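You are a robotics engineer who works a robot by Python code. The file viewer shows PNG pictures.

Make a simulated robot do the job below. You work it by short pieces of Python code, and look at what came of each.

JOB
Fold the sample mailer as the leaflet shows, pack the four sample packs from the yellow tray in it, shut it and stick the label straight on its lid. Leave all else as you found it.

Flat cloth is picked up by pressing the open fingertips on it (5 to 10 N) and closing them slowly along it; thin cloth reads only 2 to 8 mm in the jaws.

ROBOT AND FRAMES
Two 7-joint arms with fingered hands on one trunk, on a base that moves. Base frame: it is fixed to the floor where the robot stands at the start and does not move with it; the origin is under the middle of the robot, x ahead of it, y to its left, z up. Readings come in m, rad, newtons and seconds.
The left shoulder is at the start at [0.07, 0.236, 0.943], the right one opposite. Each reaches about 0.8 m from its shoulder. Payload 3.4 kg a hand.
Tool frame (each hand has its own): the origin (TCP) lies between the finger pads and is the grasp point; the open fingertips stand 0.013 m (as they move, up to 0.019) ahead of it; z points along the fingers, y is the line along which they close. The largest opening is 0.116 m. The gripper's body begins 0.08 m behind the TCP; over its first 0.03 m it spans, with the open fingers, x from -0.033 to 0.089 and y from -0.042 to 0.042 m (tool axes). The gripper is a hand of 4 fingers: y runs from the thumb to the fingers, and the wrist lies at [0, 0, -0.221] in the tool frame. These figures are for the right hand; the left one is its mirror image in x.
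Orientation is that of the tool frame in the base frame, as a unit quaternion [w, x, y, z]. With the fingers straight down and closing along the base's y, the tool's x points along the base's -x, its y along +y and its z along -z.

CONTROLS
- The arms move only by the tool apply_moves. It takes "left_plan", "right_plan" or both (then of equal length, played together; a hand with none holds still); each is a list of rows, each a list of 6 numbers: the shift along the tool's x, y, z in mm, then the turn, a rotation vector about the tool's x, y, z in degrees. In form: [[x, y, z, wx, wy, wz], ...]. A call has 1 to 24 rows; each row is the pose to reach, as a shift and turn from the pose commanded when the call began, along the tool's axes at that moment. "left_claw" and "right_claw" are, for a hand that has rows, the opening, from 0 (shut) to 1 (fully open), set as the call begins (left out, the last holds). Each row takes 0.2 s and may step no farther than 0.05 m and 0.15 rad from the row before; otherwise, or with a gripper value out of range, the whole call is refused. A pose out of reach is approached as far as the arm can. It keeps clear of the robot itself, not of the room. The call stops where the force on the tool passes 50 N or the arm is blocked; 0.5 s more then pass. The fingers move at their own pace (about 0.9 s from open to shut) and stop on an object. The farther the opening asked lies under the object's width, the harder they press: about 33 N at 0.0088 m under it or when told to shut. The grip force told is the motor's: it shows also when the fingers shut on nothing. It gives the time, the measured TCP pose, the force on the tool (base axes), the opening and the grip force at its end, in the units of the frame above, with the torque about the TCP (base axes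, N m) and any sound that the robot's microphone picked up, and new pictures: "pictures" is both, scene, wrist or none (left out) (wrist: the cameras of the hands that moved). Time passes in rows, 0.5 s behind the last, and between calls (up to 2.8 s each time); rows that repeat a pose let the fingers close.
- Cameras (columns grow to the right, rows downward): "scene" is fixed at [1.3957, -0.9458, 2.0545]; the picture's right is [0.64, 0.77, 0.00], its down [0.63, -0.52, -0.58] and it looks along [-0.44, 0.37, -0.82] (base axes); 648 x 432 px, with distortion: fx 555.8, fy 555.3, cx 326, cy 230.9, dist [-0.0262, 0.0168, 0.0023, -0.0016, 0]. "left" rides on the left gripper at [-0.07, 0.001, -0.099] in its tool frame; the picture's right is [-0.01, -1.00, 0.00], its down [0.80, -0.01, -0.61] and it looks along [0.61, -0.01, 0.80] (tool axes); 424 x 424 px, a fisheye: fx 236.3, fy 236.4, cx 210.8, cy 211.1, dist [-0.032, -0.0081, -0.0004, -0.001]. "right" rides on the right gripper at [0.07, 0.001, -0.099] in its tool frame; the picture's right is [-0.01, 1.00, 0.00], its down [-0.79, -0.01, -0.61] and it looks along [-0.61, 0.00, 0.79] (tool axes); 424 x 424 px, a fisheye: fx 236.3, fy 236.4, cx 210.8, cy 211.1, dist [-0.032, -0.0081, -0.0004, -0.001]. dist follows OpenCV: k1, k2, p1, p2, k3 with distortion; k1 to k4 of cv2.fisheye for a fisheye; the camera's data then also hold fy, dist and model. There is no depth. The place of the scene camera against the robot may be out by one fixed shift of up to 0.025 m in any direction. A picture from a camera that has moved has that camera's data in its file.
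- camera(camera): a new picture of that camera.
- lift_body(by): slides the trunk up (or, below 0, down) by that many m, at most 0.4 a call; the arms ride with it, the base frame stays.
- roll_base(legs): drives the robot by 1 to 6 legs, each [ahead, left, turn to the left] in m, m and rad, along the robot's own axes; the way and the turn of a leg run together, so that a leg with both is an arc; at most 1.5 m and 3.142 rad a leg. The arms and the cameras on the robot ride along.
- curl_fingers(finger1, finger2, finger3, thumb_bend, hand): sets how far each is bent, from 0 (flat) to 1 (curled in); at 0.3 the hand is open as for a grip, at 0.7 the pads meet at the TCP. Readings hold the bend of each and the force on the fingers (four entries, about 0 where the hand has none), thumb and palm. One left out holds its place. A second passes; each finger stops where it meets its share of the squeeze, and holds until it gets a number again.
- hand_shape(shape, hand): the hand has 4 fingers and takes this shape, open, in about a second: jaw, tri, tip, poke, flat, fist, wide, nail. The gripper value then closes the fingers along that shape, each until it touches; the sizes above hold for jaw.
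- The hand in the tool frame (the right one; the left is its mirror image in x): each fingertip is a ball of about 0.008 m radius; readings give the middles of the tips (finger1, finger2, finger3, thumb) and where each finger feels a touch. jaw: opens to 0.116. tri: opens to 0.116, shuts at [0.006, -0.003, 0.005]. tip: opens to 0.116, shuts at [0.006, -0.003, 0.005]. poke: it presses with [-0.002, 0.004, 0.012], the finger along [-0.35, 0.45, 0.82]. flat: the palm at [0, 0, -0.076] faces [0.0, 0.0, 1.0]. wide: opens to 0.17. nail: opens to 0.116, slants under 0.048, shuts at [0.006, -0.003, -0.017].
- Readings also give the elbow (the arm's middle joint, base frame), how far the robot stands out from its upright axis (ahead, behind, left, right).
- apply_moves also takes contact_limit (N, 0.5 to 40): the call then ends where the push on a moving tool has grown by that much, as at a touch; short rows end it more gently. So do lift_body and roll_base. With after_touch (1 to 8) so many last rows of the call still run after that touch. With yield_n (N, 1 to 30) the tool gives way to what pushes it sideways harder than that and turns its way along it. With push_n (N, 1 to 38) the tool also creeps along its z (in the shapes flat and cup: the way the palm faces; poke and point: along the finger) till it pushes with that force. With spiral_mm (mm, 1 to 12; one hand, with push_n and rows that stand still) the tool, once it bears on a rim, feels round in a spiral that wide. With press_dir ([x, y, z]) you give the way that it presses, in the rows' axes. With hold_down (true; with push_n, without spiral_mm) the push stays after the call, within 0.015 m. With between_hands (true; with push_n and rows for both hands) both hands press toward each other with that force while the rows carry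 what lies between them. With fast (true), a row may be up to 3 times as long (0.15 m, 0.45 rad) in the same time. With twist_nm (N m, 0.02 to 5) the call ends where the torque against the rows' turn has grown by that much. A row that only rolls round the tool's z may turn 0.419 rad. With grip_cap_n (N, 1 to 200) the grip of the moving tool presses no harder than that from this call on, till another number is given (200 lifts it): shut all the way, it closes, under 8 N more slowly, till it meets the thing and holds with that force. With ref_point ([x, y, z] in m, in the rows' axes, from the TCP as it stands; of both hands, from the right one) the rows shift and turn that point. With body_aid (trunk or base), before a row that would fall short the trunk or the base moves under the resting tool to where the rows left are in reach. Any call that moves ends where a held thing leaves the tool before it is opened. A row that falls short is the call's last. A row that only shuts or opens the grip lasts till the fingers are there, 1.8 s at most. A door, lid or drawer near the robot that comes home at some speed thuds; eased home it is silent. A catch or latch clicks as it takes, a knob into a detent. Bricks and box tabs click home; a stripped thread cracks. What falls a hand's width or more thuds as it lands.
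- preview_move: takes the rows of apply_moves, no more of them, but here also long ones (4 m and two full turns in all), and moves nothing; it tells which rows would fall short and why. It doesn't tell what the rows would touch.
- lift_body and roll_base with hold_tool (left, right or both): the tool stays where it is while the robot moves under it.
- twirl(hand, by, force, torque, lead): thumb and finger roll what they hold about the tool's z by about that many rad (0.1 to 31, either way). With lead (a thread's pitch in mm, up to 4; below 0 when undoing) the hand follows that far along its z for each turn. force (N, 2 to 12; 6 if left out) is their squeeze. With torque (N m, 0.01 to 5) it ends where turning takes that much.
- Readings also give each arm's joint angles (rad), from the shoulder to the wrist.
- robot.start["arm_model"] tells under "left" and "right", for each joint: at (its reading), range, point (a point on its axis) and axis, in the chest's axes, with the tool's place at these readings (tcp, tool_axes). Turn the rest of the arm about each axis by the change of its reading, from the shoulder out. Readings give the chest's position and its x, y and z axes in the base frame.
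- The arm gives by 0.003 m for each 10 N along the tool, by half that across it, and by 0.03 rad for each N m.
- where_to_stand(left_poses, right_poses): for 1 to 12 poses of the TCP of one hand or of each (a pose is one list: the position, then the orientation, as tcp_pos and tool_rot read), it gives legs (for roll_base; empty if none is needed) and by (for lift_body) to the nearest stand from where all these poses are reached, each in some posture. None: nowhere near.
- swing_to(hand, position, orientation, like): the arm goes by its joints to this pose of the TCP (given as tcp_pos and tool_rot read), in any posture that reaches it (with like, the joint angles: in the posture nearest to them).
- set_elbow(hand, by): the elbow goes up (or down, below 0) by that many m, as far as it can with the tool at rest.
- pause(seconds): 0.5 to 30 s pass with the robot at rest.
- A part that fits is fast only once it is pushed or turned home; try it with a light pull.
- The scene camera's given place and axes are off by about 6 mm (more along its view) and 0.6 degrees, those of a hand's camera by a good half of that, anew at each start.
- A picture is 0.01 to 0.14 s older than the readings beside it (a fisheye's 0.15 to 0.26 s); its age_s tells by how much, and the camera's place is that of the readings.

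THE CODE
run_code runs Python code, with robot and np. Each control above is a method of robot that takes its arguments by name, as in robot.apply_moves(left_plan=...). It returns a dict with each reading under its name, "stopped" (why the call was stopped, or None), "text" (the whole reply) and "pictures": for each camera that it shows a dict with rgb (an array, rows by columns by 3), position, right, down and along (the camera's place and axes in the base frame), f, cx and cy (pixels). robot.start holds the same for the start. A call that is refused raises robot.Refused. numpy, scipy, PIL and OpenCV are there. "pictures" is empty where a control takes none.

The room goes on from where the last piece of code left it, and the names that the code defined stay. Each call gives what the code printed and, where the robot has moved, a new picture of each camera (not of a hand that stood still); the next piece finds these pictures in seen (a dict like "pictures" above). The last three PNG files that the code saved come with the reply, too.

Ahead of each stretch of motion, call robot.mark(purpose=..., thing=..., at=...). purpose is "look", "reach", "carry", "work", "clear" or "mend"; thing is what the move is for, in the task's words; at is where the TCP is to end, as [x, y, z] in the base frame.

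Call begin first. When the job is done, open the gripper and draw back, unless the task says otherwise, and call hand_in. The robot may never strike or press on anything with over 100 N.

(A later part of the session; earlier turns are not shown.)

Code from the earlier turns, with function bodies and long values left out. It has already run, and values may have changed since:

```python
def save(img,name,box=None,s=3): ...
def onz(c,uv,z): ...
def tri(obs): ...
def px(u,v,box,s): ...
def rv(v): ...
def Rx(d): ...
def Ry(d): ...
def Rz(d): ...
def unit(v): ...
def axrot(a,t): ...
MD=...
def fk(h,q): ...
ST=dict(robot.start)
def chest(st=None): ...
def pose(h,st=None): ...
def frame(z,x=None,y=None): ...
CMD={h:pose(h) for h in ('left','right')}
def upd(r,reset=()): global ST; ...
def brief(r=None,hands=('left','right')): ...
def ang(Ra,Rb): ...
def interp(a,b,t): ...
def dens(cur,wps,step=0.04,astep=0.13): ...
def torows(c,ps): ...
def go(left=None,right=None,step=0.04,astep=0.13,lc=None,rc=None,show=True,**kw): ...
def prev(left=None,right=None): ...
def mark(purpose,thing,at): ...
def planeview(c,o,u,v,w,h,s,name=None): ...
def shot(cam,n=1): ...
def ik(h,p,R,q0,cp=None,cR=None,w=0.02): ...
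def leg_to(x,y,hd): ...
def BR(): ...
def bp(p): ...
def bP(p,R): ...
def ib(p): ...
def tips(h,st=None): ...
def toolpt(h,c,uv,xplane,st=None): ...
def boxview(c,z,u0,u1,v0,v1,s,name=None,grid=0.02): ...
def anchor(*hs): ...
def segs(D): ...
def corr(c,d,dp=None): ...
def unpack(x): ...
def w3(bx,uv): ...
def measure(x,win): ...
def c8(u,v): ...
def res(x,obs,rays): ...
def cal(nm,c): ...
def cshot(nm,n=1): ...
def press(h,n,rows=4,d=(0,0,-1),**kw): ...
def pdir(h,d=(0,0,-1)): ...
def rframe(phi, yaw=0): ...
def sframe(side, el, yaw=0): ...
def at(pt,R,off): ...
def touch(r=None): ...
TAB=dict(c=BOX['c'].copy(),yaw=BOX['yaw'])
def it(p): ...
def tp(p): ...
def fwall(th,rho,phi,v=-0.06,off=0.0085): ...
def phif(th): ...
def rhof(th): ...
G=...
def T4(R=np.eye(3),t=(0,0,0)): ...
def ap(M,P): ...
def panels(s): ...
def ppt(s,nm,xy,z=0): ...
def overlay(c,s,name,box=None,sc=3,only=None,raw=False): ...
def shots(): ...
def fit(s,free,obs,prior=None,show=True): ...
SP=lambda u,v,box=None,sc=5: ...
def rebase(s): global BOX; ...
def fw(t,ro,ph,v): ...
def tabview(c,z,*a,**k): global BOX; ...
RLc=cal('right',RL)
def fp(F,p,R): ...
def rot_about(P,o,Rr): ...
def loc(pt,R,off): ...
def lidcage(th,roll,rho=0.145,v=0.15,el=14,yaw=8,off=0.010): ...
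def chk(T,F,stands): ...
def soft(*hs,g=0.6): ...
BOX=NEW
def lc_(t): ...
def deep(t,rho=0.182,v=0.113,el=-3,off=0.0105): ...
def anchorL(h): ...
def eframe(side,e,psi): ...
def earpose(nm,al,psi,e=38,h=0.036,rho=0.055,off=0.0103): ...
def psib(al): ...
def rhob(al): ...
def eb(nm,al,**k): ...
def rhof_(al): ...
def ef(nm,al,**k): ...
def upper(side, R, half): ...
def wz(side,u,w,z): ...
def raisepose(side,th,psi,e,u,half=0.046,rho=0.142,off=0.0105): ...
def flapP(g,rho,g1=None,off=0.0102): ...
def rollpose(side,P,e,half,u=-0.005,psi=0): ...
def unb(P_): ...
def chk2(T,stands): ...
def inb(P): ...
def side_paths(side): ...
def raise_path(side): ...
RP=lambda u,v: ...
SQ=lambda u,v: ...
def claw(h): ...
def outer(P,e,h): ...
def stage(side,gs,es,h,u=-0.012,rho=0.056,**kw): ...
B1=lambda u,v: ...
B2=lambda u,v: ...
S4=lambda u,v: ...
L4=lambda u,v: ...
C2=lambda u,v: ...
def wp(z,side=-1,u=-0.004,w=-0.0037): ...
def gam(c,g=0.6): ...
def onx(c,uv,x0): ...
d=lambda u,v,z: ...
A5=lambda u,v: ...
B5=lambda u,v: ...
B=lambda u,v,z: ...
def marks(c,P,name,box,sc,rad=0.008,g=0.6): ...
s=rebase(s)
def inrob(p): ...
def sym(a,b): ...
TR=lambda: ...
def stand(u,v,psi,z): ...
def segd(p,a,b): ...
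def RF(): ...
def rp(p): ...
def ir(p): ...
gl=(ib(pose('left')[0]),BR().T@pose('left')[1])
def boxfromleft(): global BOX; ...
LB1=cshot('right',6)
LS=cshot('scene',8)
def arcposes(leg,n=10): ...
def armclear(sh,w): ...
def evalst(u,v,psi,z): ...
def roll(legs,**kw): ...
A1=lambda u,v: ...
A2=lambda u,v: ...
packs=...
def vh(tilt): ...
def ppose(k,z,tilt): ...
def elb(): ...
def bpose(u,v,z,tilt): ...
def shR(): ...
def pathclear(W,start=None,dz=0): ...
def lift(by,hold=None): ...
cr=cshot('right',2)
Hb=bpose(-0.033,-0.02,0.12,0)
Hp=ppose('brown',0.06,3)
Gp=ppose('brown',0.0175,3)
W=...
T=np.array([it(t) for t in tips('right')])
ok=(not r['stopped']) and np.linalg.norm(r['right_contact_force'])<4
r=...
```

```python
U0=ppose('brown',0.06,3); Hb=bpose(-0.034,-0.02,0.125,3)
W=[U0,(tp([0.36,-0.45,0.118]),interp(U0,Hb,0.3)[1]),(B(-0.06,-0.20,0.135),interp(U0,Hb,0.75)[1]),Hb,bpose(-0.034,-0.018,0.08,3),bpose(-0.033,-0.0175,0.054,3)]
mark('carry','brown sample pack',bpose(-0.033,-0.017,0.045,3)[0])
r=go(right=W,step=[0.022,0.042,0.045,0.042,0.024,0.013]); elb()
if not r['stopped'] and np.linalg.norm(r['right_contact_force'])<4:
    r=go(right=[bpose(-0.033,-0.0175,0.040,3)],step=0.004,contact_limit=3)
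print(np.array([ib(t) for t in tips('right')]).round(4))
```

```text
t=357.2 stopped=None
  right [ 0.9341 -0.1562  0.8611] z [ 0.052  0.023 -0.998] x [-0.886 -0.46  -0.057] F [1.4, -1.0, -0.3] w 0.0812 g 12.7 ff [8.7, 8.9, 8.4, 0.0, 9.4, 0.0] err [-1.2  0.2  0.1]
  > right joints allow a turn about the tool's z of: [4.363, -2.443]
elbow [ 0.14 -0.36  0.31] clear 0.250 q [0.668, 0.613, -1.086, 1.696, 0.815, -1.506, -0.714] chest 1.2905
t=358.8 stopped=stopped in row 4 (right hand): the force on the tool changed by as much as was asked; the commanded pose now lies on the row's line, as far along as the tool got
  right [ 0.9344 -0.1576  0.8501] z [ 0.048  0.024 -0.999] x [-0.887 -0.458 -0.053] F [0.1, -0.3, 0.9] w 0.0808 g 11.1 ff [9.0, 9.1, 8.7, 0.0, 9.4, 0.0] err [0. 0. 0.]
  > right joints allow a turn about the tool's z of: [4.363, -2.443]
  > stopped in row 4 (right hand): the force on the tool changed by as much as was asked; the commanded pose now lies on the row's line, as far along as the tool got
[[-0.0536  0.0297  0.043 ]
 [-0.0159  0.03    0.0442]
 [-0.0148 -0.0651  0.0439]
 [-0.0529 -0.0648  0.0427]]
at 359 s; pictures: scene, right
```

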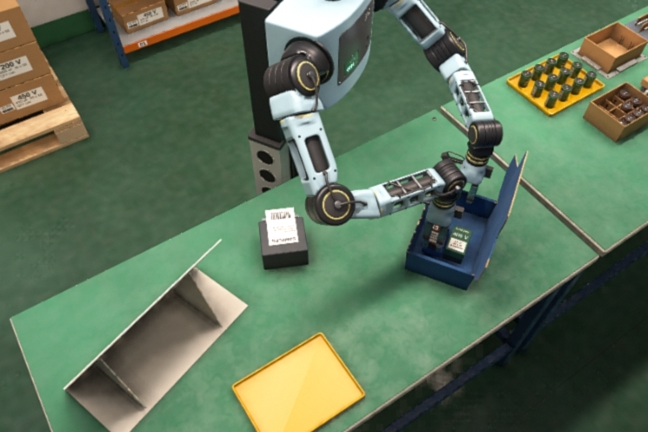

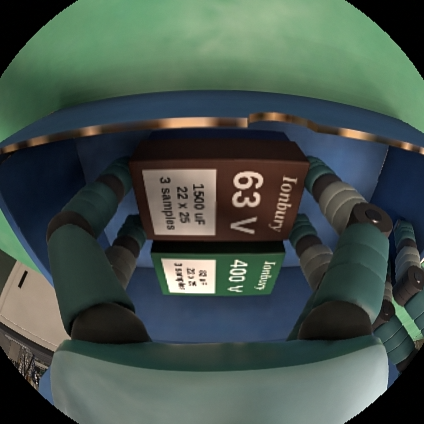

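```python
A1=lambda u,v:px(u,v,(115,170),8); A2=lambda u,v:px(u,v,(245,195),12)
LP={}
for nm,a1,a2 in [('NR',(420,298),(238,182)),('NL',(958,491),(588,145)),('FL',(637,933),(650,567)),('FR',(215,805),(287,612)),('pFL',(683,1017),(750,660)),('pNL',(968,668),(697,268)),('barL',(945,620),(645,238)),('barR',(287,403),(200,290))]:
    X,e=tri([(LB1,A1(*a1)),(LS,A2(*a2))]); LP[nm]=X; print(nm,it(X).round(4),e)
for nm,a in [('botNL',(933,378)),('botNR',(308,150))]: print(nm,it(onz(LB1,A1(*a),0.8015)).round(4))
for nm,a in [('botFL',(763,830)),('botFR',(235,895))]: print(nm,it(onz(LS,A2(*a),0.8015)).round(4))
for a,b in [('NR','NL'),('FR','FL'),('NR','FR'),('NL','FL')]:
    dd=it(LP[b])-it(LP[a]); print(a,b,np.linalg.norm(dd).round(4),np.degrees(np.arctan2(dd[1],dd[0])).round(1))
save(gam(RLc)['rgb'],'a.png',(355,75,424,145),12)
```

```text
NR [-0.0848 -0.4127  0.0763] [array([-0.9, -0.3]), array([ 0.4, -0.1])]
NL [-0.0507 -0.3426  0.0757] [array([ 0.1, -0. ]), array([ 0., -0.])]
FL [ 0.0542 -0.3926  0.0755] [array([ 0.1, -0. ]), array([ 0., -0.])]
FR [ 0.0207 -0.4627  0.075 ] [array([-0.5, -0.2]), array([ 0.3, -0.1])]
pFL [ 0.0853 -0.3865  0.0736] [array([-0.3, -0.1]), array([ 0.2, -0.1])]
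pNL [-0.0106 -0.3389  0.0714] [array([-0.2, -0.1]), array([ 0.1, -0.1])]
barL [-0.0232 -0.3439  0.073 ] [array([-0.8, -0.3]), array([ 0.4, -0.2])]
barR [-0.0654 -0.4341  0.0733] [array([-0.9, -0.3]), array([ 0.4, -0.1])]
botNL [-0.0099 -0.3393  0.    ]
botNR [-0.0599 -0.4459  0.    ]
botFL [ 0.0835 -0.3843 -0.    ]
botFR [ 0.0326 -0.4907 -0.    ]
NR NL 0.0779 64.1
FR FL 0.0777 64.4
NR FR 0.1167 -25.4
NL FL 0.1162 -25.5
at 359 s; pictures: a.png
```

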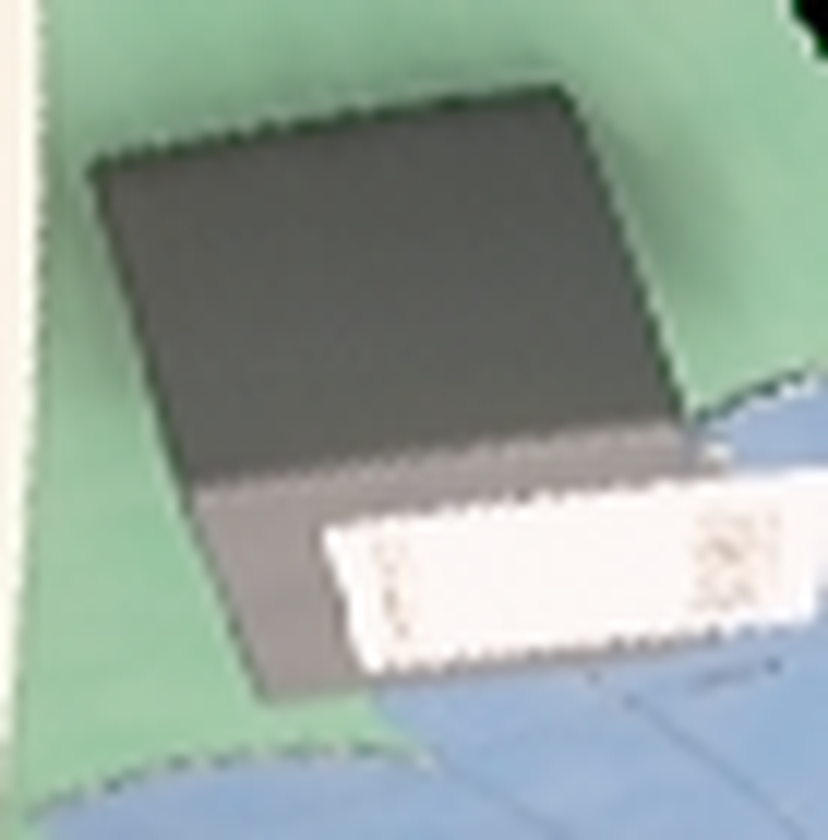

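```python
HG=np.array([0.087,0,0.080])
def el_(th): t=np.radians(th); return np.array([-np.cos(t),0,np.sin(t)])
def ed_(th): t=np.radians(th); return np.array([-np.sin(t),0,-np.cos(t)])
def dust(sg,th,de,back=0,al=42,xl=0.112,dp=0.040,H=None,out=0):
    H=HG if H is None else H
    D=np.cos(np.radians(de))*np.array([0,sg,0])+np.sin(np.radians(de))*ed_(th); a=np.radians(al)
    z=-(np.cos(a)*el_(th)+np.sin(a)*D); cam=-np.sin(a)*el_(th)+np.cos(a)*D
    R=frame(z,x=-sg*cam); p=H+xl*el_(th)+[0,sg*0.117,0]+dp*D-back*z+[0,sg*out,0]
    return loc(p,R,[0,0,0.004])
def tuckpt(th,t,r,off=0.0094,H=None):
    H=HG if H is None else H
    return H+G['ld']*el_(th)+r*el_(th-t)-off*ed_(th-t)
def tuckpose(th,t,r,e,v=-0.03,off=0.0094,H=None):
    return loc(tuckpt(th,t,r,off,H)+[0,v,0],vh(90-e),[-0.019,0,0.005])
def lidpose(th,xl,e=65,v=0.06,off=0.0094,H=None,pitch=0):
    H=HG if H is None else H
    return loc(H+xl*el_(th)-off*ed_(th)+[0,v,0],Ry(-pitch)@eframe(1,e,0),[-0.019,-0.008,0.003])
def seqik(h,ps,c_,R_,q=None,F=bP):
    q=ST[h+'_joint angles'] if q is None else q; out=[]
    for k,P_ in ps:
        p,R=F(*P_); q,e,a,m,pts=ik(h,p,R,q,c_,R_)
        j=1+np.argmin(np.minimum(q-MD[h]['rng'][:,0],MD[h]['rng'][:,1]-q))
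        out.append('%s:%s'%(k,'%.2f(j%d)'%(m,j) if e<0.003 and a<0.02 else 'X%.0f'%(e*1000)))
    return ' '.join(out)
SR=[('pre',dust(-1,94,0,0.06)),('g',dust(-1,94,0)),('50',dust(-1,94,50)),('98',dust(-1,94,98)),('t68',dust(-1,68,98)),('t42',dust(-1,42,98)),('bk',dust(-1,42,98,0.06,out=0.08)),('tk0',tuckpose(42,0,0.058,85,off=0.04)),('tk50',tuckpose(42,50,0.058,80)),('tk104',tuckpose(22,104,0.048,60))]
SL=[('pre',dust(1,94,0,0.06)),('g',dust(1,94,0)),('50',dust(1,94,50)),('98',dust(1,94,98)),('t68',dust(1,68,98)),('t42',dust(1,42,98)),('bk',dust(1,42,98,0.06,out=0.08)),('lid',lidpose(42,0.08)),('lid0',lidpose(0,0.1))]
for dd in (0.46,0.50,0.54):
  for zc in (1.22,1.29):
    c_=bp([-dd,0,0]); c_[2]=zc
    print(dd,zc,'R',seqik('right',SR,c_,BR())); print('         L',seqik('left',SL,c_,BR()))
# label
lab_dir=-25.5; lab_near=np.array([-0.0678,-0.3777,0.0755])
for dd in (0.5,):
  for v0 in (-0.05,0.0):
    c_,R_=stand(-0.05-dd,v0,0,1.29)
    print(seqik('right',[('lab%d'%p_,(lab_near+[0.01,0,0],rframe(p_,lab_dir))) for p_ in (0,10,20)]+[('put%d'%p_,(np.array([-0.09,v0-0.019,0.125]),rframe(p_,0))) for p_ in (10,25)],c_,R_,F=lambda p,R:(tp(p),TR()@R)))
```

```text
0.46 1.22 R pre:0.26(j7) g:0.29(j7) 50:0.50(j4) 98:0.45(j4) t68:0.21(j4) t42:0.50(j4) bk:0.31(j4) tk0:0.53(j6) tk50:0.33(j4) tk104:0.28(j4)
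         L pre:0.26(j7) g:0.29(j7) 50:0.49(j4) 98:0.45(j4) t68:0.21(j4) t42:0.50(j4) bk:0.31(j4) lid:0.65(j6) lid0:0.79(j6)
0.46 1.29 R pre:0.15(j7) g:0.16(j7) 50:0.57(j4) 98:0.46(j6) t68:0.38(j4) t42:0.77(j4) bk:0.59(j4) tk0:0.54(j4) tk50:0.37(j4) tk104:0.44(j4)
         L pre:0.16(j7) g:0.16(j7) 50:0.57(j4) 98:0.46(j6) t68:0.39(j4) t42:0.77(j4) bk:0.59(j4) lid:0.72(j6) lid0:0.85(j6)
0.5 1.22 R pre:0.12(j7) g:0.15(j7) 50:0.68(j4) 98:0.54(j6) t68:0.33(j4) t42:0.58(j4) bk:0.36(j4) tk0:0.52(j6) tk50:0.46(j4) tk104:0.39(j4)
         L pre:0.12(j7) g:0.15(j7) 50:0.68(j4) 98:0.54(j6) t68:0.33(j4) t42:0.58(j4) bk:0.36(j4) lid:0.64(j6) lid0:0.77(j6)
0.5 1.29 R pre:0.00(j7) g:0.01(j7) 50:0.75(j4) 98:0.52(j6) t68:0.49(j4) t42:0.83(j6) bk:0.64(j4) tk0:0.56(j6) tk50:0.50(j4) tk104:0.52(j6)
         L pre:0.00(j7) g:0.01(j7) 50:0.75(j4) 98:0.52(j6) t68:0.49(j4) t42:0.83(j6) bk:0.64(j4) lid:0.71(j6) lid0:0.83(j6)
0.54 1.22 R pre:X11 g:X5 50:0.87(j4) 98:0.57(j6) t68:0.46(j4) t42:0.68(j4) bk:0.44(j4) tk0:0.51(j6) tk50:0.59(j6) tk104:0.51(j4)
         L pre:X11 g:X5 50:0.87(j4) 98:0.57(j6) t68:0.46(j4) t42:0.68(j4) bk:0.44(j4) lid:0.62(j6) lid0:0.74(j6)
0.54 1.29 R pre:X16 g:X17 50:0.95(j4) 98:0.59(j6) t68:0.62(j4) t42:0.84(j2) bk:0.71(j4) tk0:0.55(j6) tk50:0.60(j6) tk104:0.60(j6)
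         L pre:X17 g:X16 50:X793 98:X824 t68:X850 t42:X863 bk:X856 lid:X229 lid0:X251
lab0:0.46(j2) lab10:0.59(j2) lab20:0.69(j2) put10:0.54(j2) put25:0.53(j2)
lab0:0.39(j2) lab10:0.49(j2) lab20:0.64(j5) put10:0.54(j2) put25:0.53(j2)
at 359 s; pictures: none, as the robot has not moved
```

```python
anchor('right')
Hb=bpose(-0.033,-0.025,0.13,3)
mark('clear','brown sample pack',Hb[0])
r=go(right=[CMD['right'],bpose(-0.034,-0.0175,0.058,3),bpose(-0.034,-0.018,0.09,3),Hb],step=[0.04,0.008,0.032,0.04],rc=0.095/0.116,show=False)
cr=cshot('right',3); boxview(gam(cr),0.052,-0.11,0.11,-0.15,0.15,3000,'a.png')
Fn=dict(c=rp([0.48,0.0,0]),yaw=RF()['yaw'])
pl=fp(Fn,gl[0]+[0,0,0.001],gl[1]); pr=fp(Fn,[-0.03,-0.19,0.19],eframe(-1,80,0))
mark('carry','packed mailer',pl[0])
r=go(left=[interp(CMD['left'],pl,0.12),interp(CMD['left'],pl,0.88),pl],right=[interp(CMD['right'],pr,0.2),interp(CMD['right'],pr,0.9),pr],step=0.03,rc=0.25)
boxfromleft(); print(it(BOX['c']),BOX['yaw']-TAB['yaw'],ir(BOX['c'])); elb()
g_=tp([-0.52,-0.03,0]); leg=leg_to(g_[0],g_[1],np.radians(TAB['yaw'])); print(leg)
for c_,R_ in arcposes(leg,6):
    f=lambda p: it(c_+R_@np.array(p)).round(3)
    print('elb',f(ir(ST['right_elbow'])),'hand',f(ir(pose('right')[0]))[:2],'col',f([-0.058,-0.105,0])[:2],'baseFL',f([0.22,0.19,0])[:2],'boxR',f([0.40,-0.13,0])[:2],'boxL',f([0.565,0.13,0])[:2])
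```

```text
t=363.1 stopped=None
  left [0.8496 0.1065 0.8619] z [ 0.035 -0.105 -0.994] x [ 0.912  0.411 -0.011] F [0.5, -0.5, -2.7] w 0.006 g 14.8 ff [11.7, 15.6, 14.7, 0.0, 12.4, 0.1] err [-2.9  1.6  0.2]
  right [ 0.9556 -0.1926  0.9918] z [-0.068  0.156 -0.985] x [-0.911 -0.412 -0.002] F [0.1, -0.3, 0.4] w 0.0272 g 0.0 ff [0.0, 0.0, 0.1, 0.0, 0.0, 0.0] err [0.1 1.8 0.3]
  > left joints allow a turn about the tool's z of: [2.269, -4.363]
  > right joints allow a turn about the tool's z of: [3.84, -2.269]
[0.1712 0.0864 0.    ] 30.041708423351867 [0.4783 0.0026 0.    ]
elbow [ 0.16  -0.408  0.353] clear 0.227 q [0.735, 0.82, -0.799, 1.89, 1.199, -1.681, -0.757] chest 1.2905
[-0.23917036342289474, 0.19421651793198216, -0.5223092344384773]
elb [ 0.16  -0.408  0.353] hand [ 0.243 -0.093] col [-0.24  -0.274] baseFL [-0.146  0.12 ] boxR [ 0.17  -0.068] boxL [0.183 0.24 ]
elb [ 0.086 -0.432  0.353] hand [ 0.196 -0.125] col [-0.301 -0.264] baseFL [-0.173  0.121] boxR [ 0.125 -0.093] boxL [0.165 0.212]
elb [ 0.011 -0.449  0.353] hand [ 0.147 -0.153] col [-0.36  -0.248] baseFL [-0.199  0.124] boxR [ 0.079 -0.115] boxL [0.145 0.186]
elb [-0.066 -0.46   0.353] hand [ 0.095 -0.176] col [-0.418 -0.227] baseFL [-0.226  0.13 ] boxR [ 0.031 -0.133] boxL [0.123 0.161]
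elb [-0.144 -0.463  0.353] hand [ 0.042 -0.195] col [-0.474 -0.201] baseFL [-0.251  0.138] boxR [-0.019 -0.146] boxL [0.099 0.138]
elb [-0.221 -0.46   0.353] hand [-0.013 -0.209] col [-0.527 -0.17 ] baseFL [-0.276  0.148] boxR [-0.069 -0.155] boxL [0.073 0.118]
elb [-0.298 -0.451  0.353] hand [-0.069 -0.218] col [-0.578 -0.135] baseFL [-0.3   0.16] boxR [-0.12 -0.16] boxL [0.045 0.1  ]
at 363 s; pictures: scene, right, left, a.png
```

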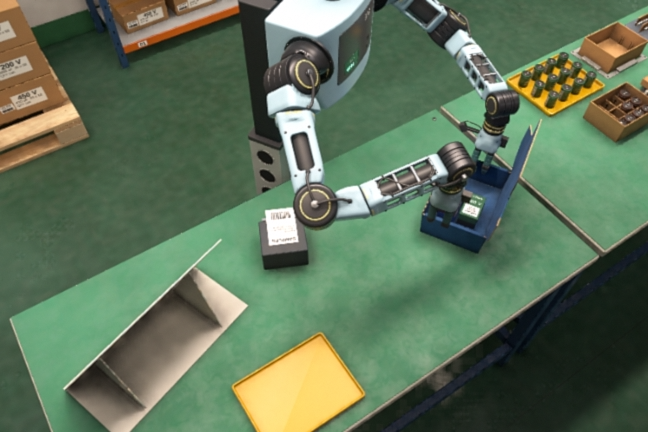

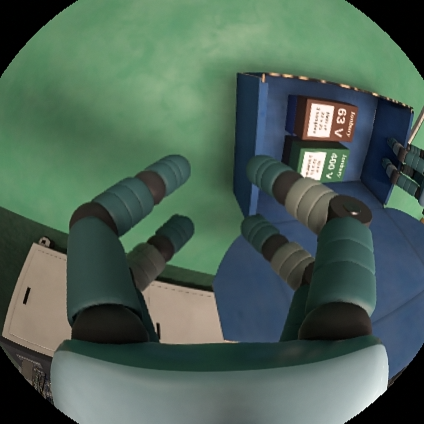

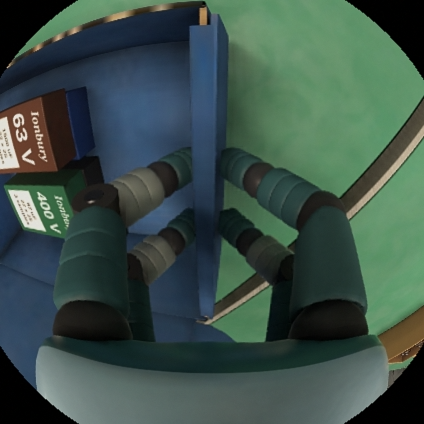

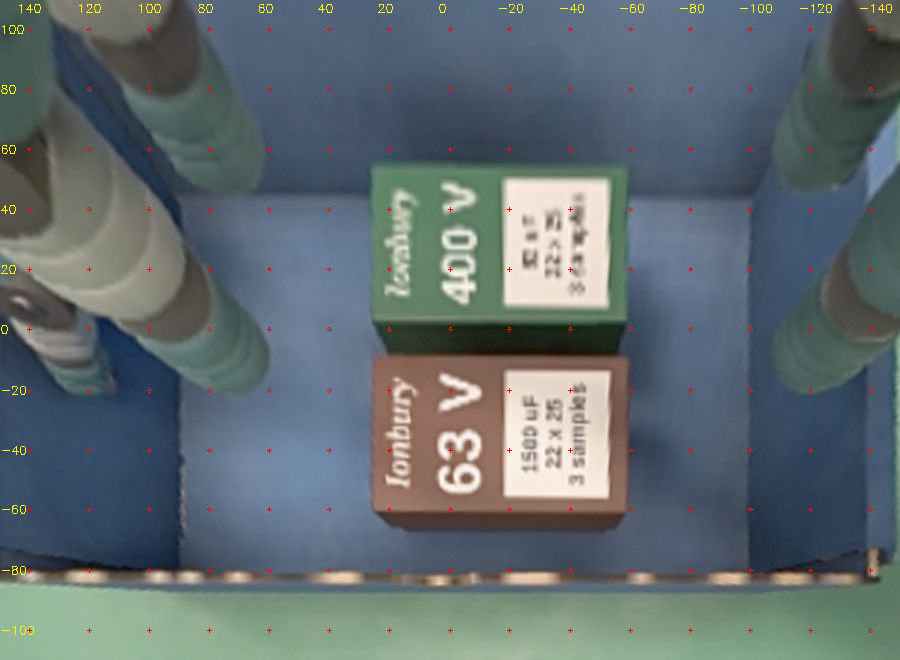

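```python
c_,R_=arcposes(leg)[-1]
mark('carry','packed mailer',c_+R_@ir(pose('left')[0]))
r=roll([leg])
boxfromleft(); print(it(BOX['c']),BOX['yaw']-TAB['yaw'])
cs=shots(); overlay(cs['scene'],s,'a.png',(270,50,500,260),5)
overlay(gam(cs['right']),s,'b.png',None,2.5)
overlay(gam(cs['left']),s,'c.png',None,2.5)
```

```text
t=365.1 stopped=None
  left [0.6882 0.0271 0.8619] z [-0.021 -0.105 -0.994] x [ 0.995 -0.101 -0.011] F [0.0, 0.5, -2.2] w 0.0058 g 15.5 ff [12.9, 14.8, 16.3, 0.0, 11.8, 0.1] err [-0.   4.5  0.2]
  right [ 0.6283 -0.285   0.9917] z [ 0.018  0.169 -0.985] x [-0.995  0.098 -0.002] F [0.3, 0.4, -0.7] w 0.0281 g 0.0 ff [0.0, 0.1, 0.0, 0.0, 0.0, 0.0] err [1.9 2.9 0.2]
robot [-0.5243 -0.0277  0.    ] -0.3260568488736437 [0.2015, -0.0504, 1.2896]
[-0.044 -0.026  0.   ] 0.016004765097261675
at 365 s; pictures: scene, right, left, a.png, b.png, c.png
```

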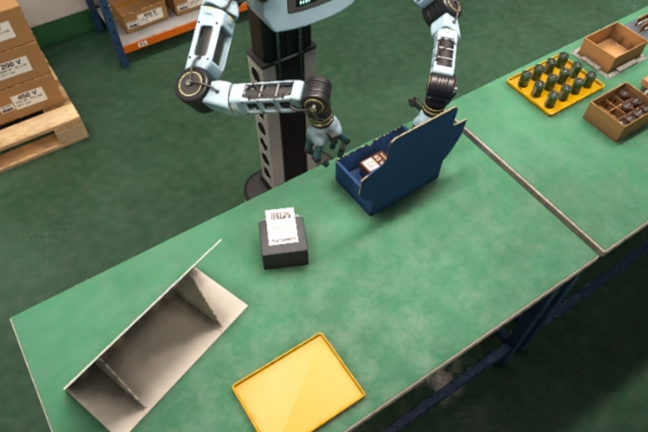

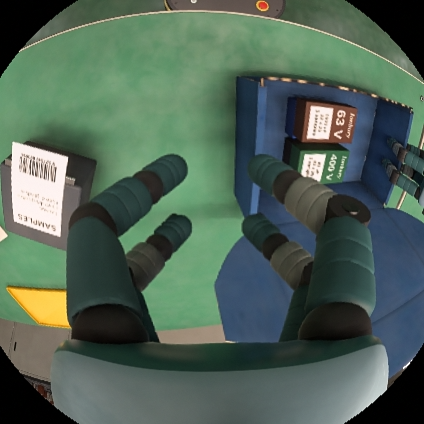

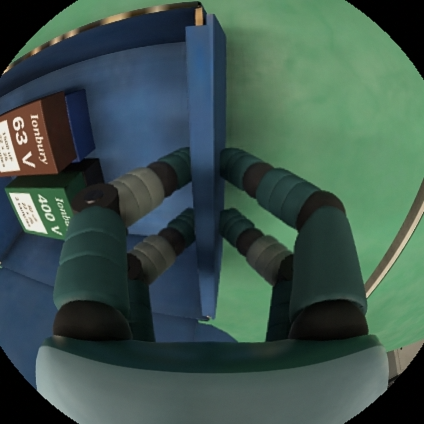

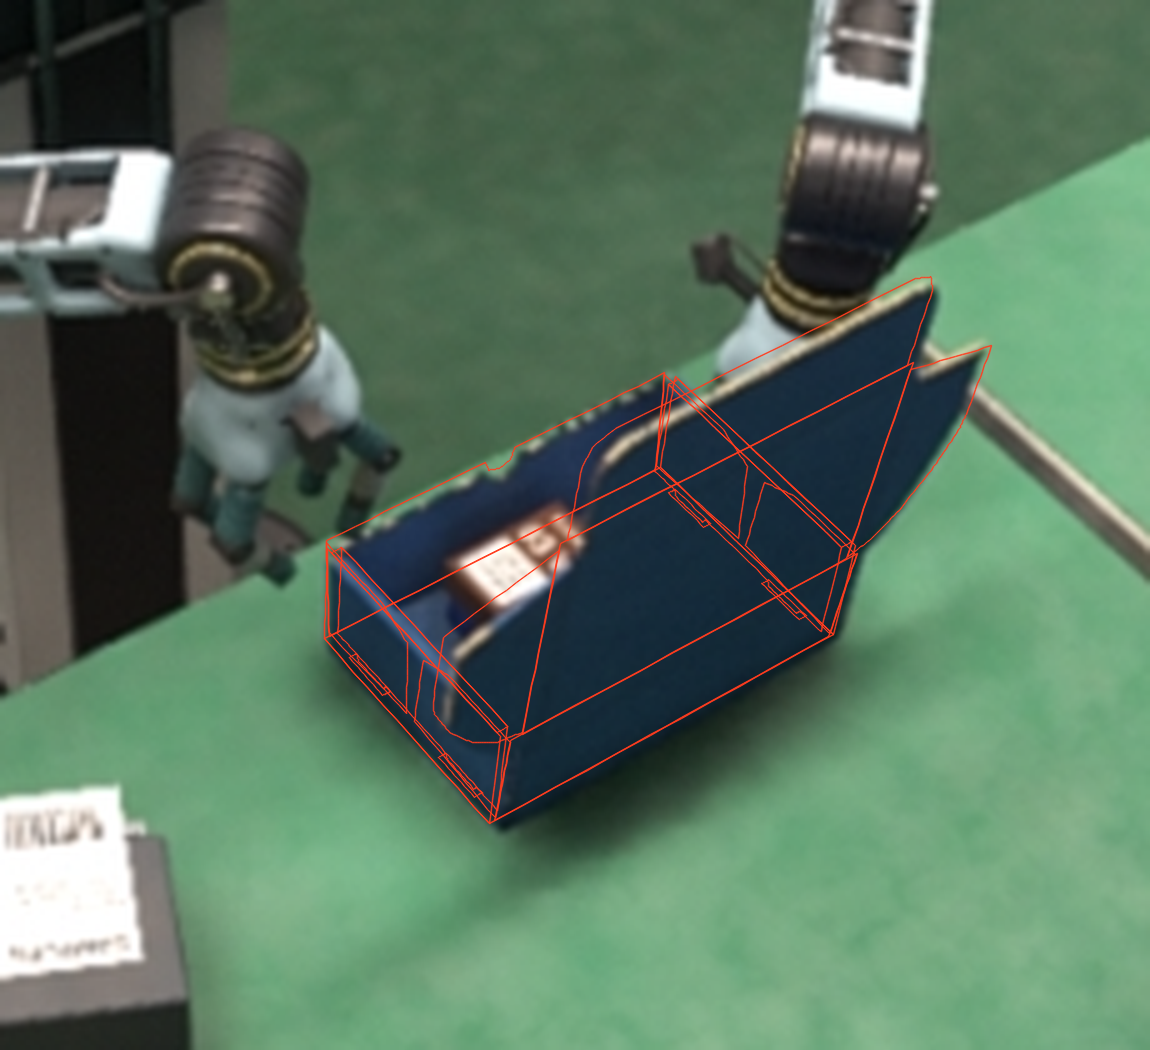

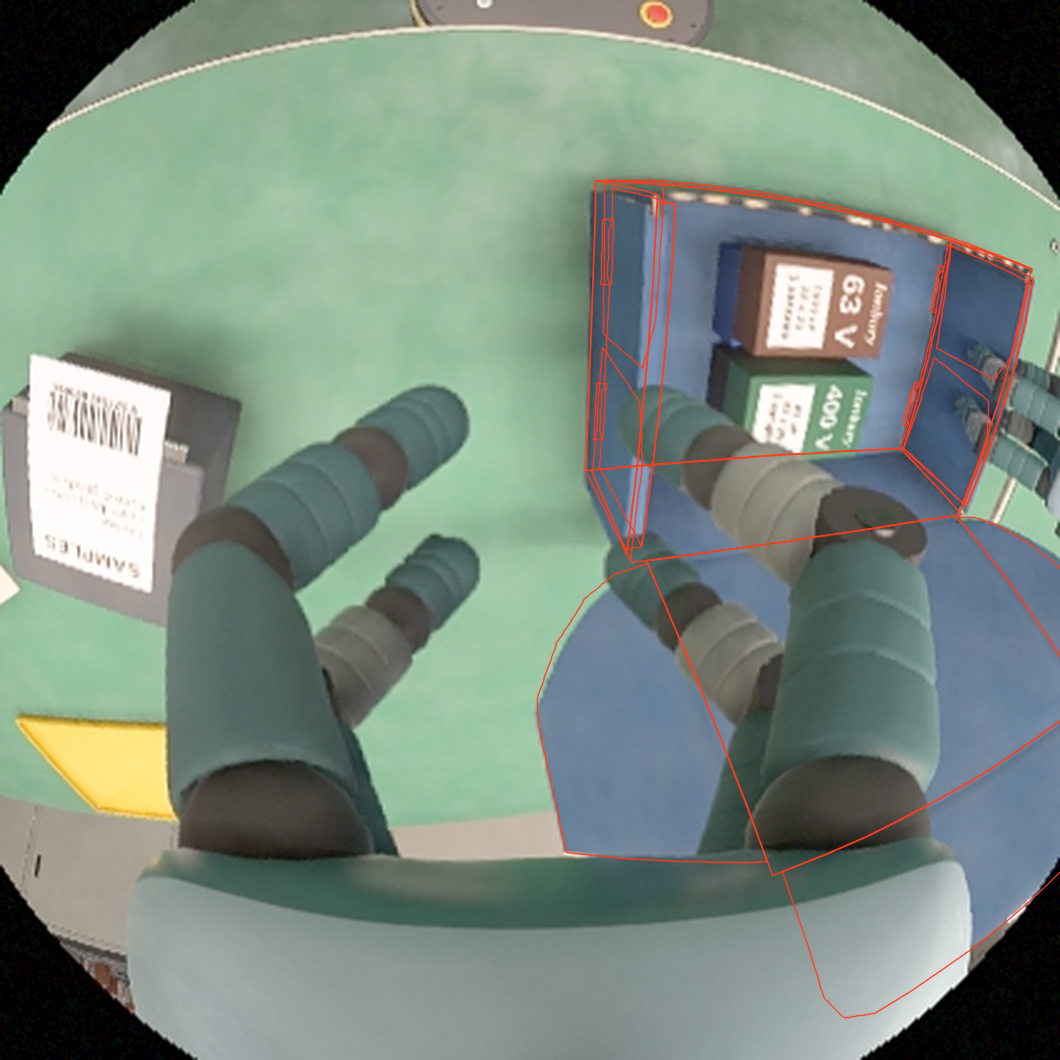

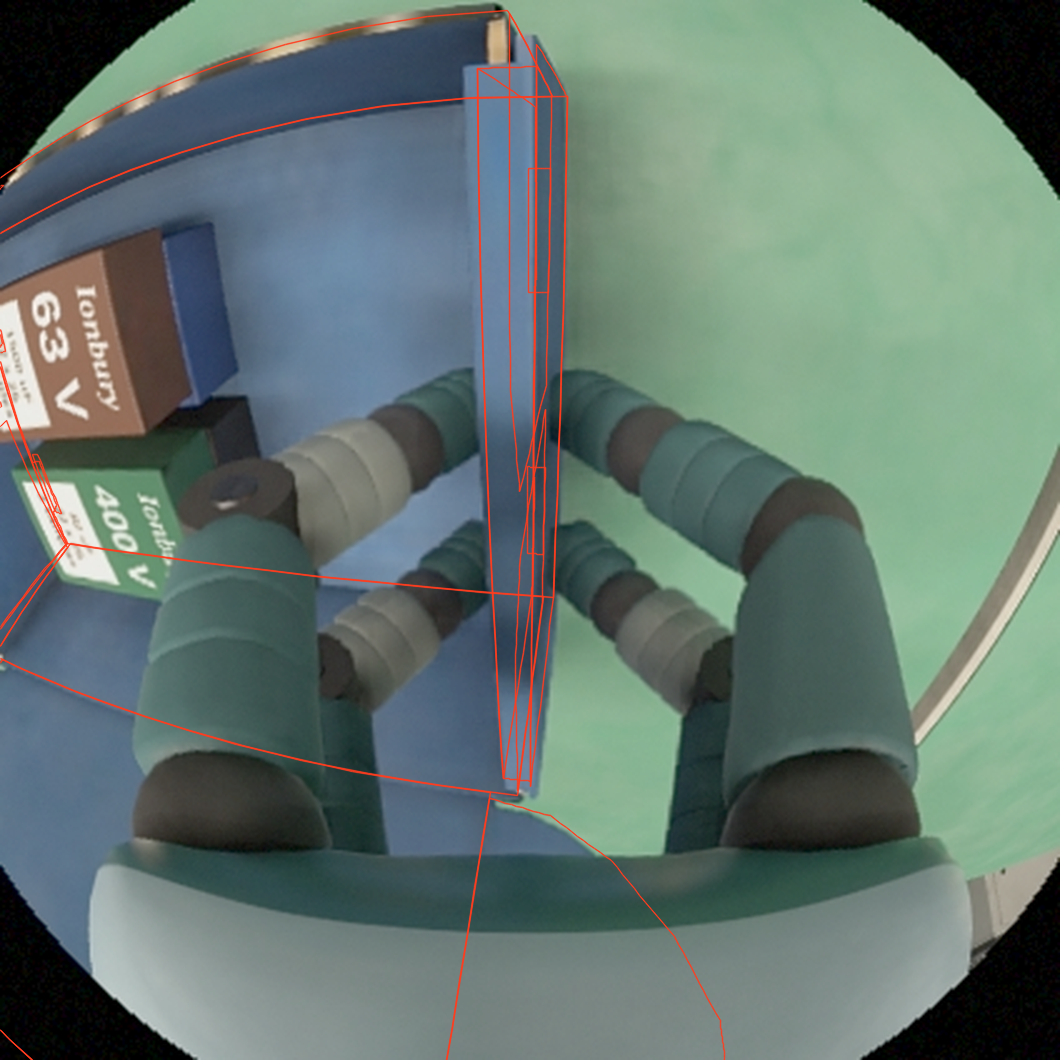

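```python
LB2=cshot('right',6)
s.update(u=0.003,yaw=1.3); s=rebase(s); anchor('left','right')
PL=bP(*dust(1,94,0,0.07)); PR=bP(*dust(-1,94,0,0.07))
print(inb(PL),inb(PR))
L0=(CMD['left'][0]+d(0,0.004,0.052),CMD['left'][1])
WL=[CMD['left'],L0,(B(0.0,0.19,0.17),interp(L0,PL,0.3)[1]),(B(0.05,0.222,0.235),interp(L0,PL,0.75)[1]),PL]
R0=CMD['right']
WR=[R0,interp(R0,PR,0.12),(B(0.0,-0.21,0.215),interp(R0,PR,0.35)[1]),(B(0.05,-0.222,0.24),interp(R0,PR,0.75)[1]),PR]
ext=lambda sg:[bP(*dust(sg,94,0)),bP(*dust(sg,94,33)),bP(*dust(sg,94,66)),bP(*dust(sg,94,98)),bP(*dust(sg,77,98)),bP(*dust(sg,60,98)),bP(*dust(sg,42,98))]
prev(left=WL+ext(1),right=WR+ext(-1))
```

```text
[0.099 0.207 0.247] [ 0.099 -0.207  0.247]
every row is in reach
left fingertips at the last pose, as now bent (base frame): [[0.667, 0.001, 0.909], [0.668, 0.005, 0.947], [0.668, 0.025, 0.945], [0.667, 0.021, 0.908]]
right fingertips at the last pose, as now bent (base frame): [[0.656, -0.186, 0.91], [0.655, -0.19, 0.948], [0.647, -0.233, 0.944], [0.648, -0.229, 0.906]]
at 365 s; pictures: scene
```

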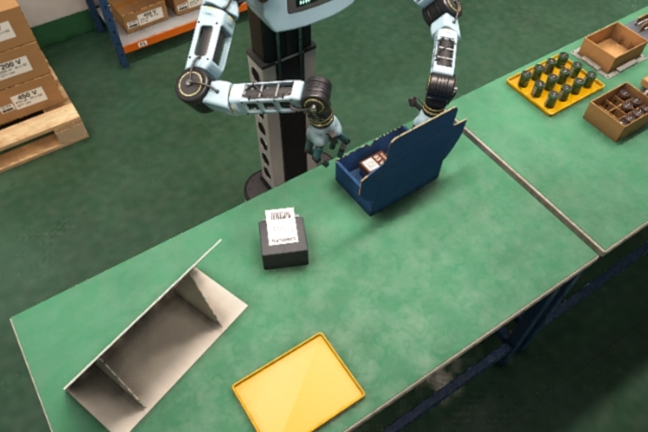

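```python
mark('reach','dust flaps of the lid',bP(*dust(-1,94,0))[0])
r=go(left=WL,right=WR,step=[0.04,0.025,0.04,0.04,0.03],lc=0.028/0.17)
print(ST['left_joint angles'],ST['right_joint angles'],ST['chest position'])
cs=shots(); overlay(cs['scene'],s,'a.png',(270,50,500,260),5)
overlay(gam(cs['right']),s,'b.png',None,2.5)
overlay(gam(cs['left']),s,'c.png',None,2.5)
```

```text
t=370.2 stopped=None
  left [0.7959 0.1    1.0477] z [-0.102 -0.664 -0.741] x [-0.011 -0.744  0.668] F [-0.2, 0.6, 0.0] w 0.0295 g 0.0 ff [0.0, 0.0, 0.0, 0.0, 0.0, 0.0] err [ 1.9 -0.4 -0.4]
  right [ 0.7643 -0.3135  1.048 ] z [-0.001  0.676 -0.736] x [-0.102 -0.733 -0.673] F [0.0, 0.5, 0.2] w 0.0286 g 0.0 ff [0.0, 0.0, 0.2, 0.0, 0.0, 0.0] err [ 1.8 -2.1 -0.1]
  > left joints allow a turn about the tool's z of: [0.0, -5.934]
  > right joints allow a turn about the tool's z of: [5.934, 0.0]
[1.005, 0.639, -0.712, 1.042, 1.663, -1.613, -2.859] [1.059, 0.532, -0.675, 0.887, 1.59, -1.677, -2.948] [0.205, -0.0538, 1.2897]
at 370 s; pictures: scene, right, left, a.png, b.png, c.png
```

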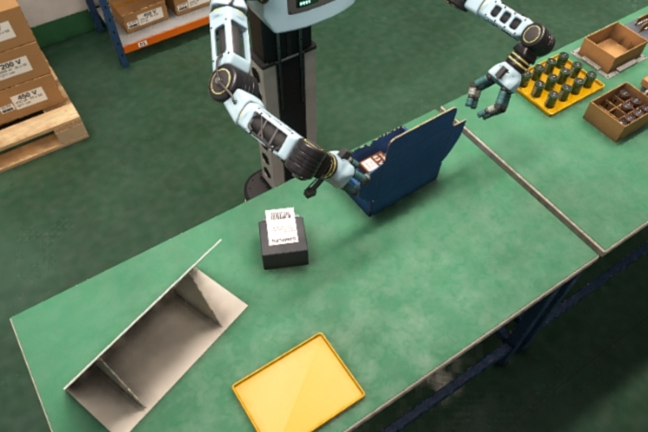

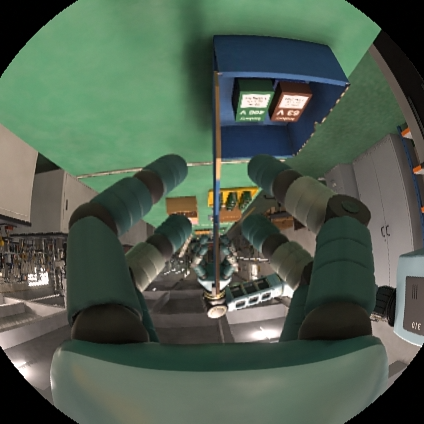

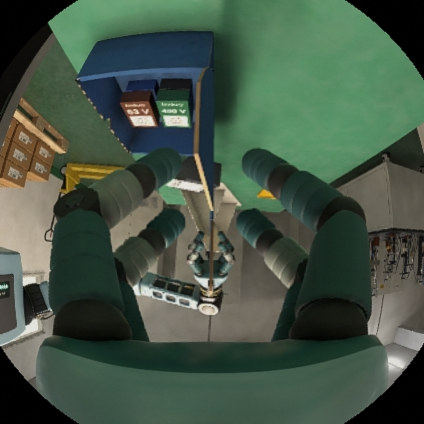

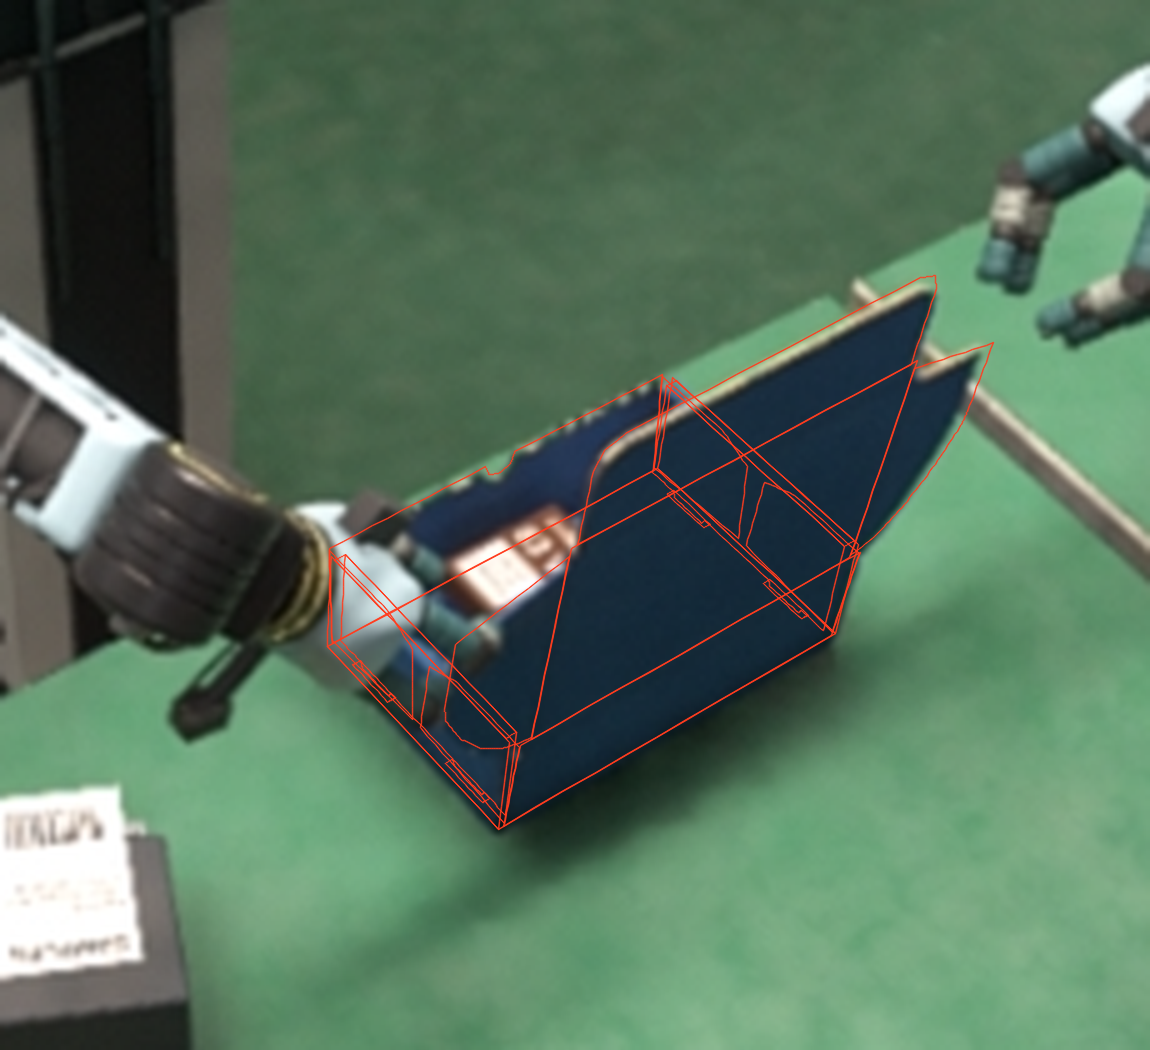

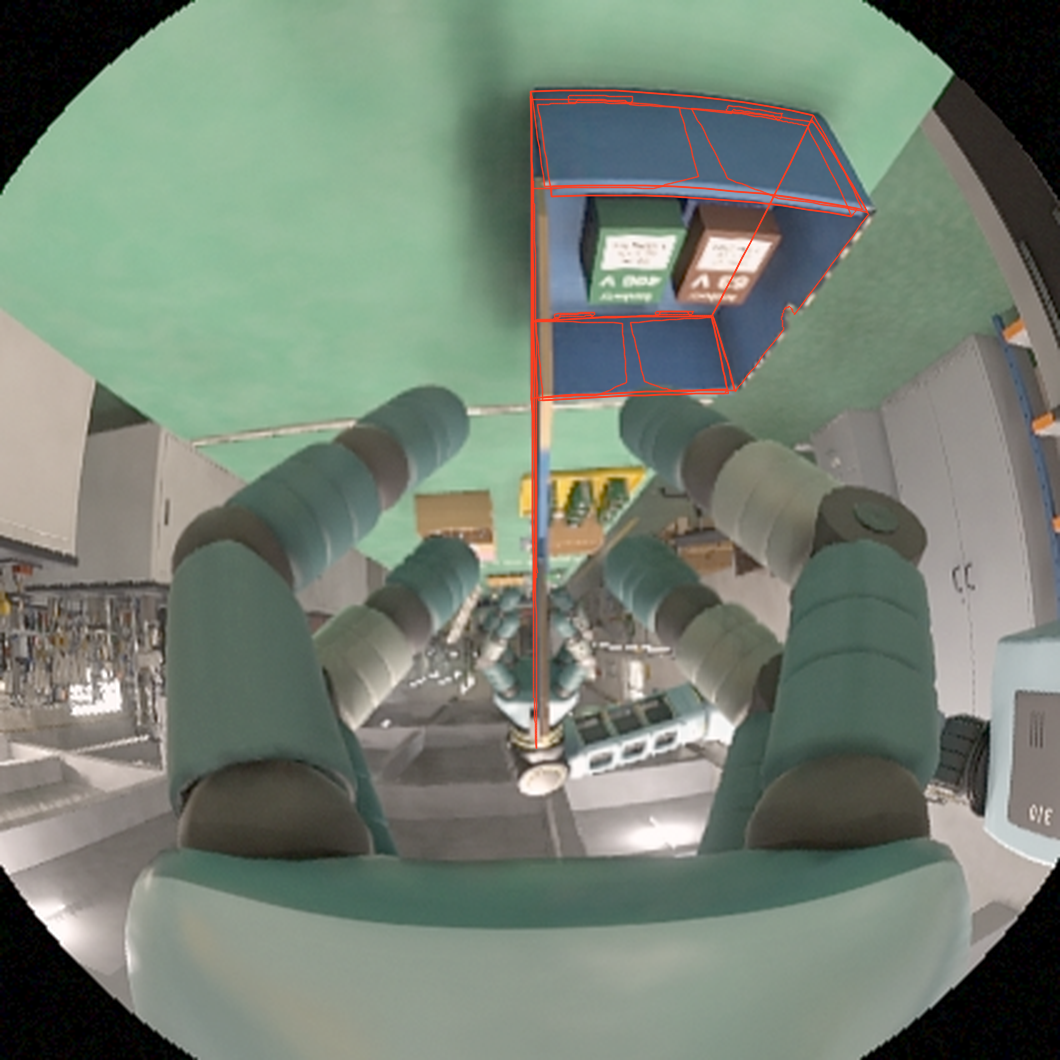

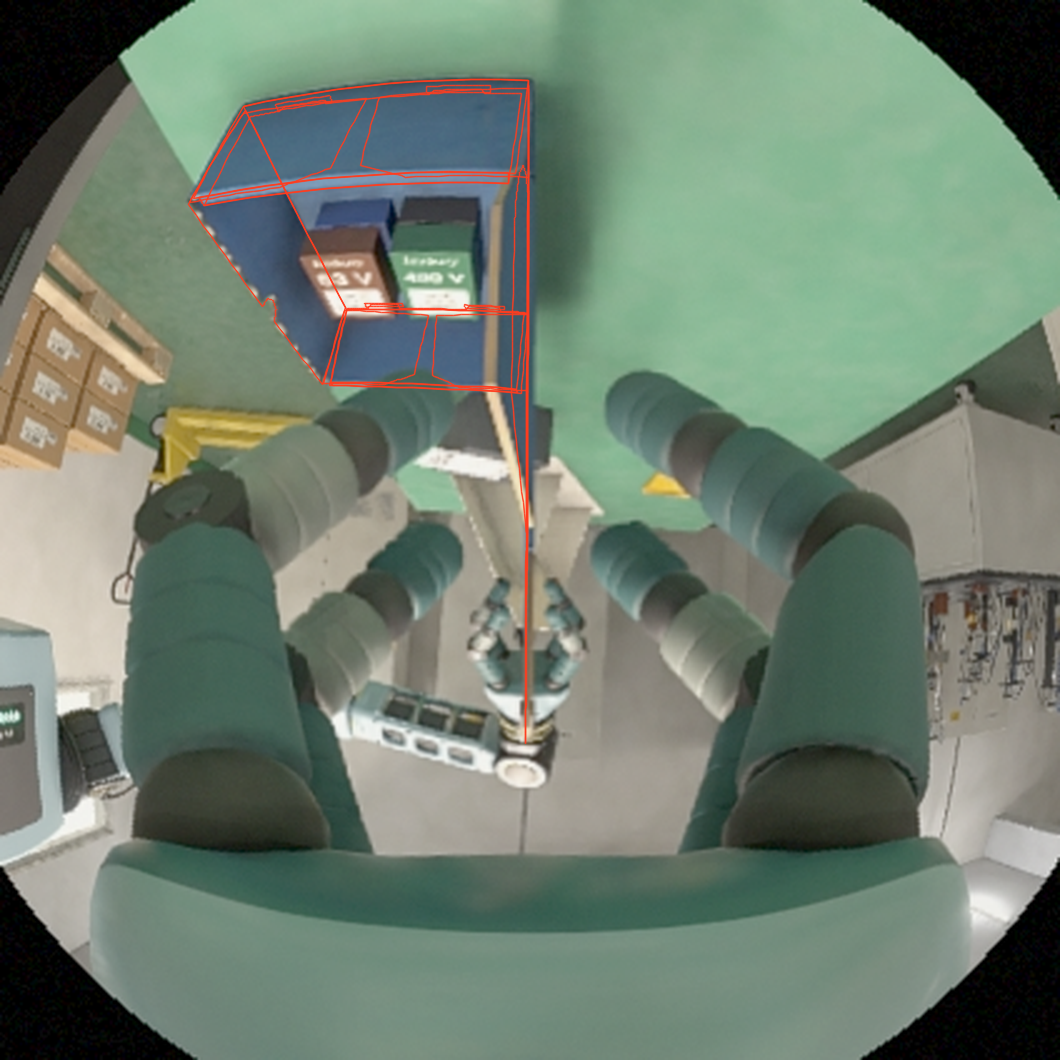

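```python
cl=cshot('left',4); cr=cshot('right',4)
overlay(gam(cr),s,'a.png',(190,20,370,320),4,raw=True)
overlay(gam(cl),s,'b.png',(60,20,240,320),4,raw=True)
```

```text
at 370 s; pictures: a.png, b.png
```

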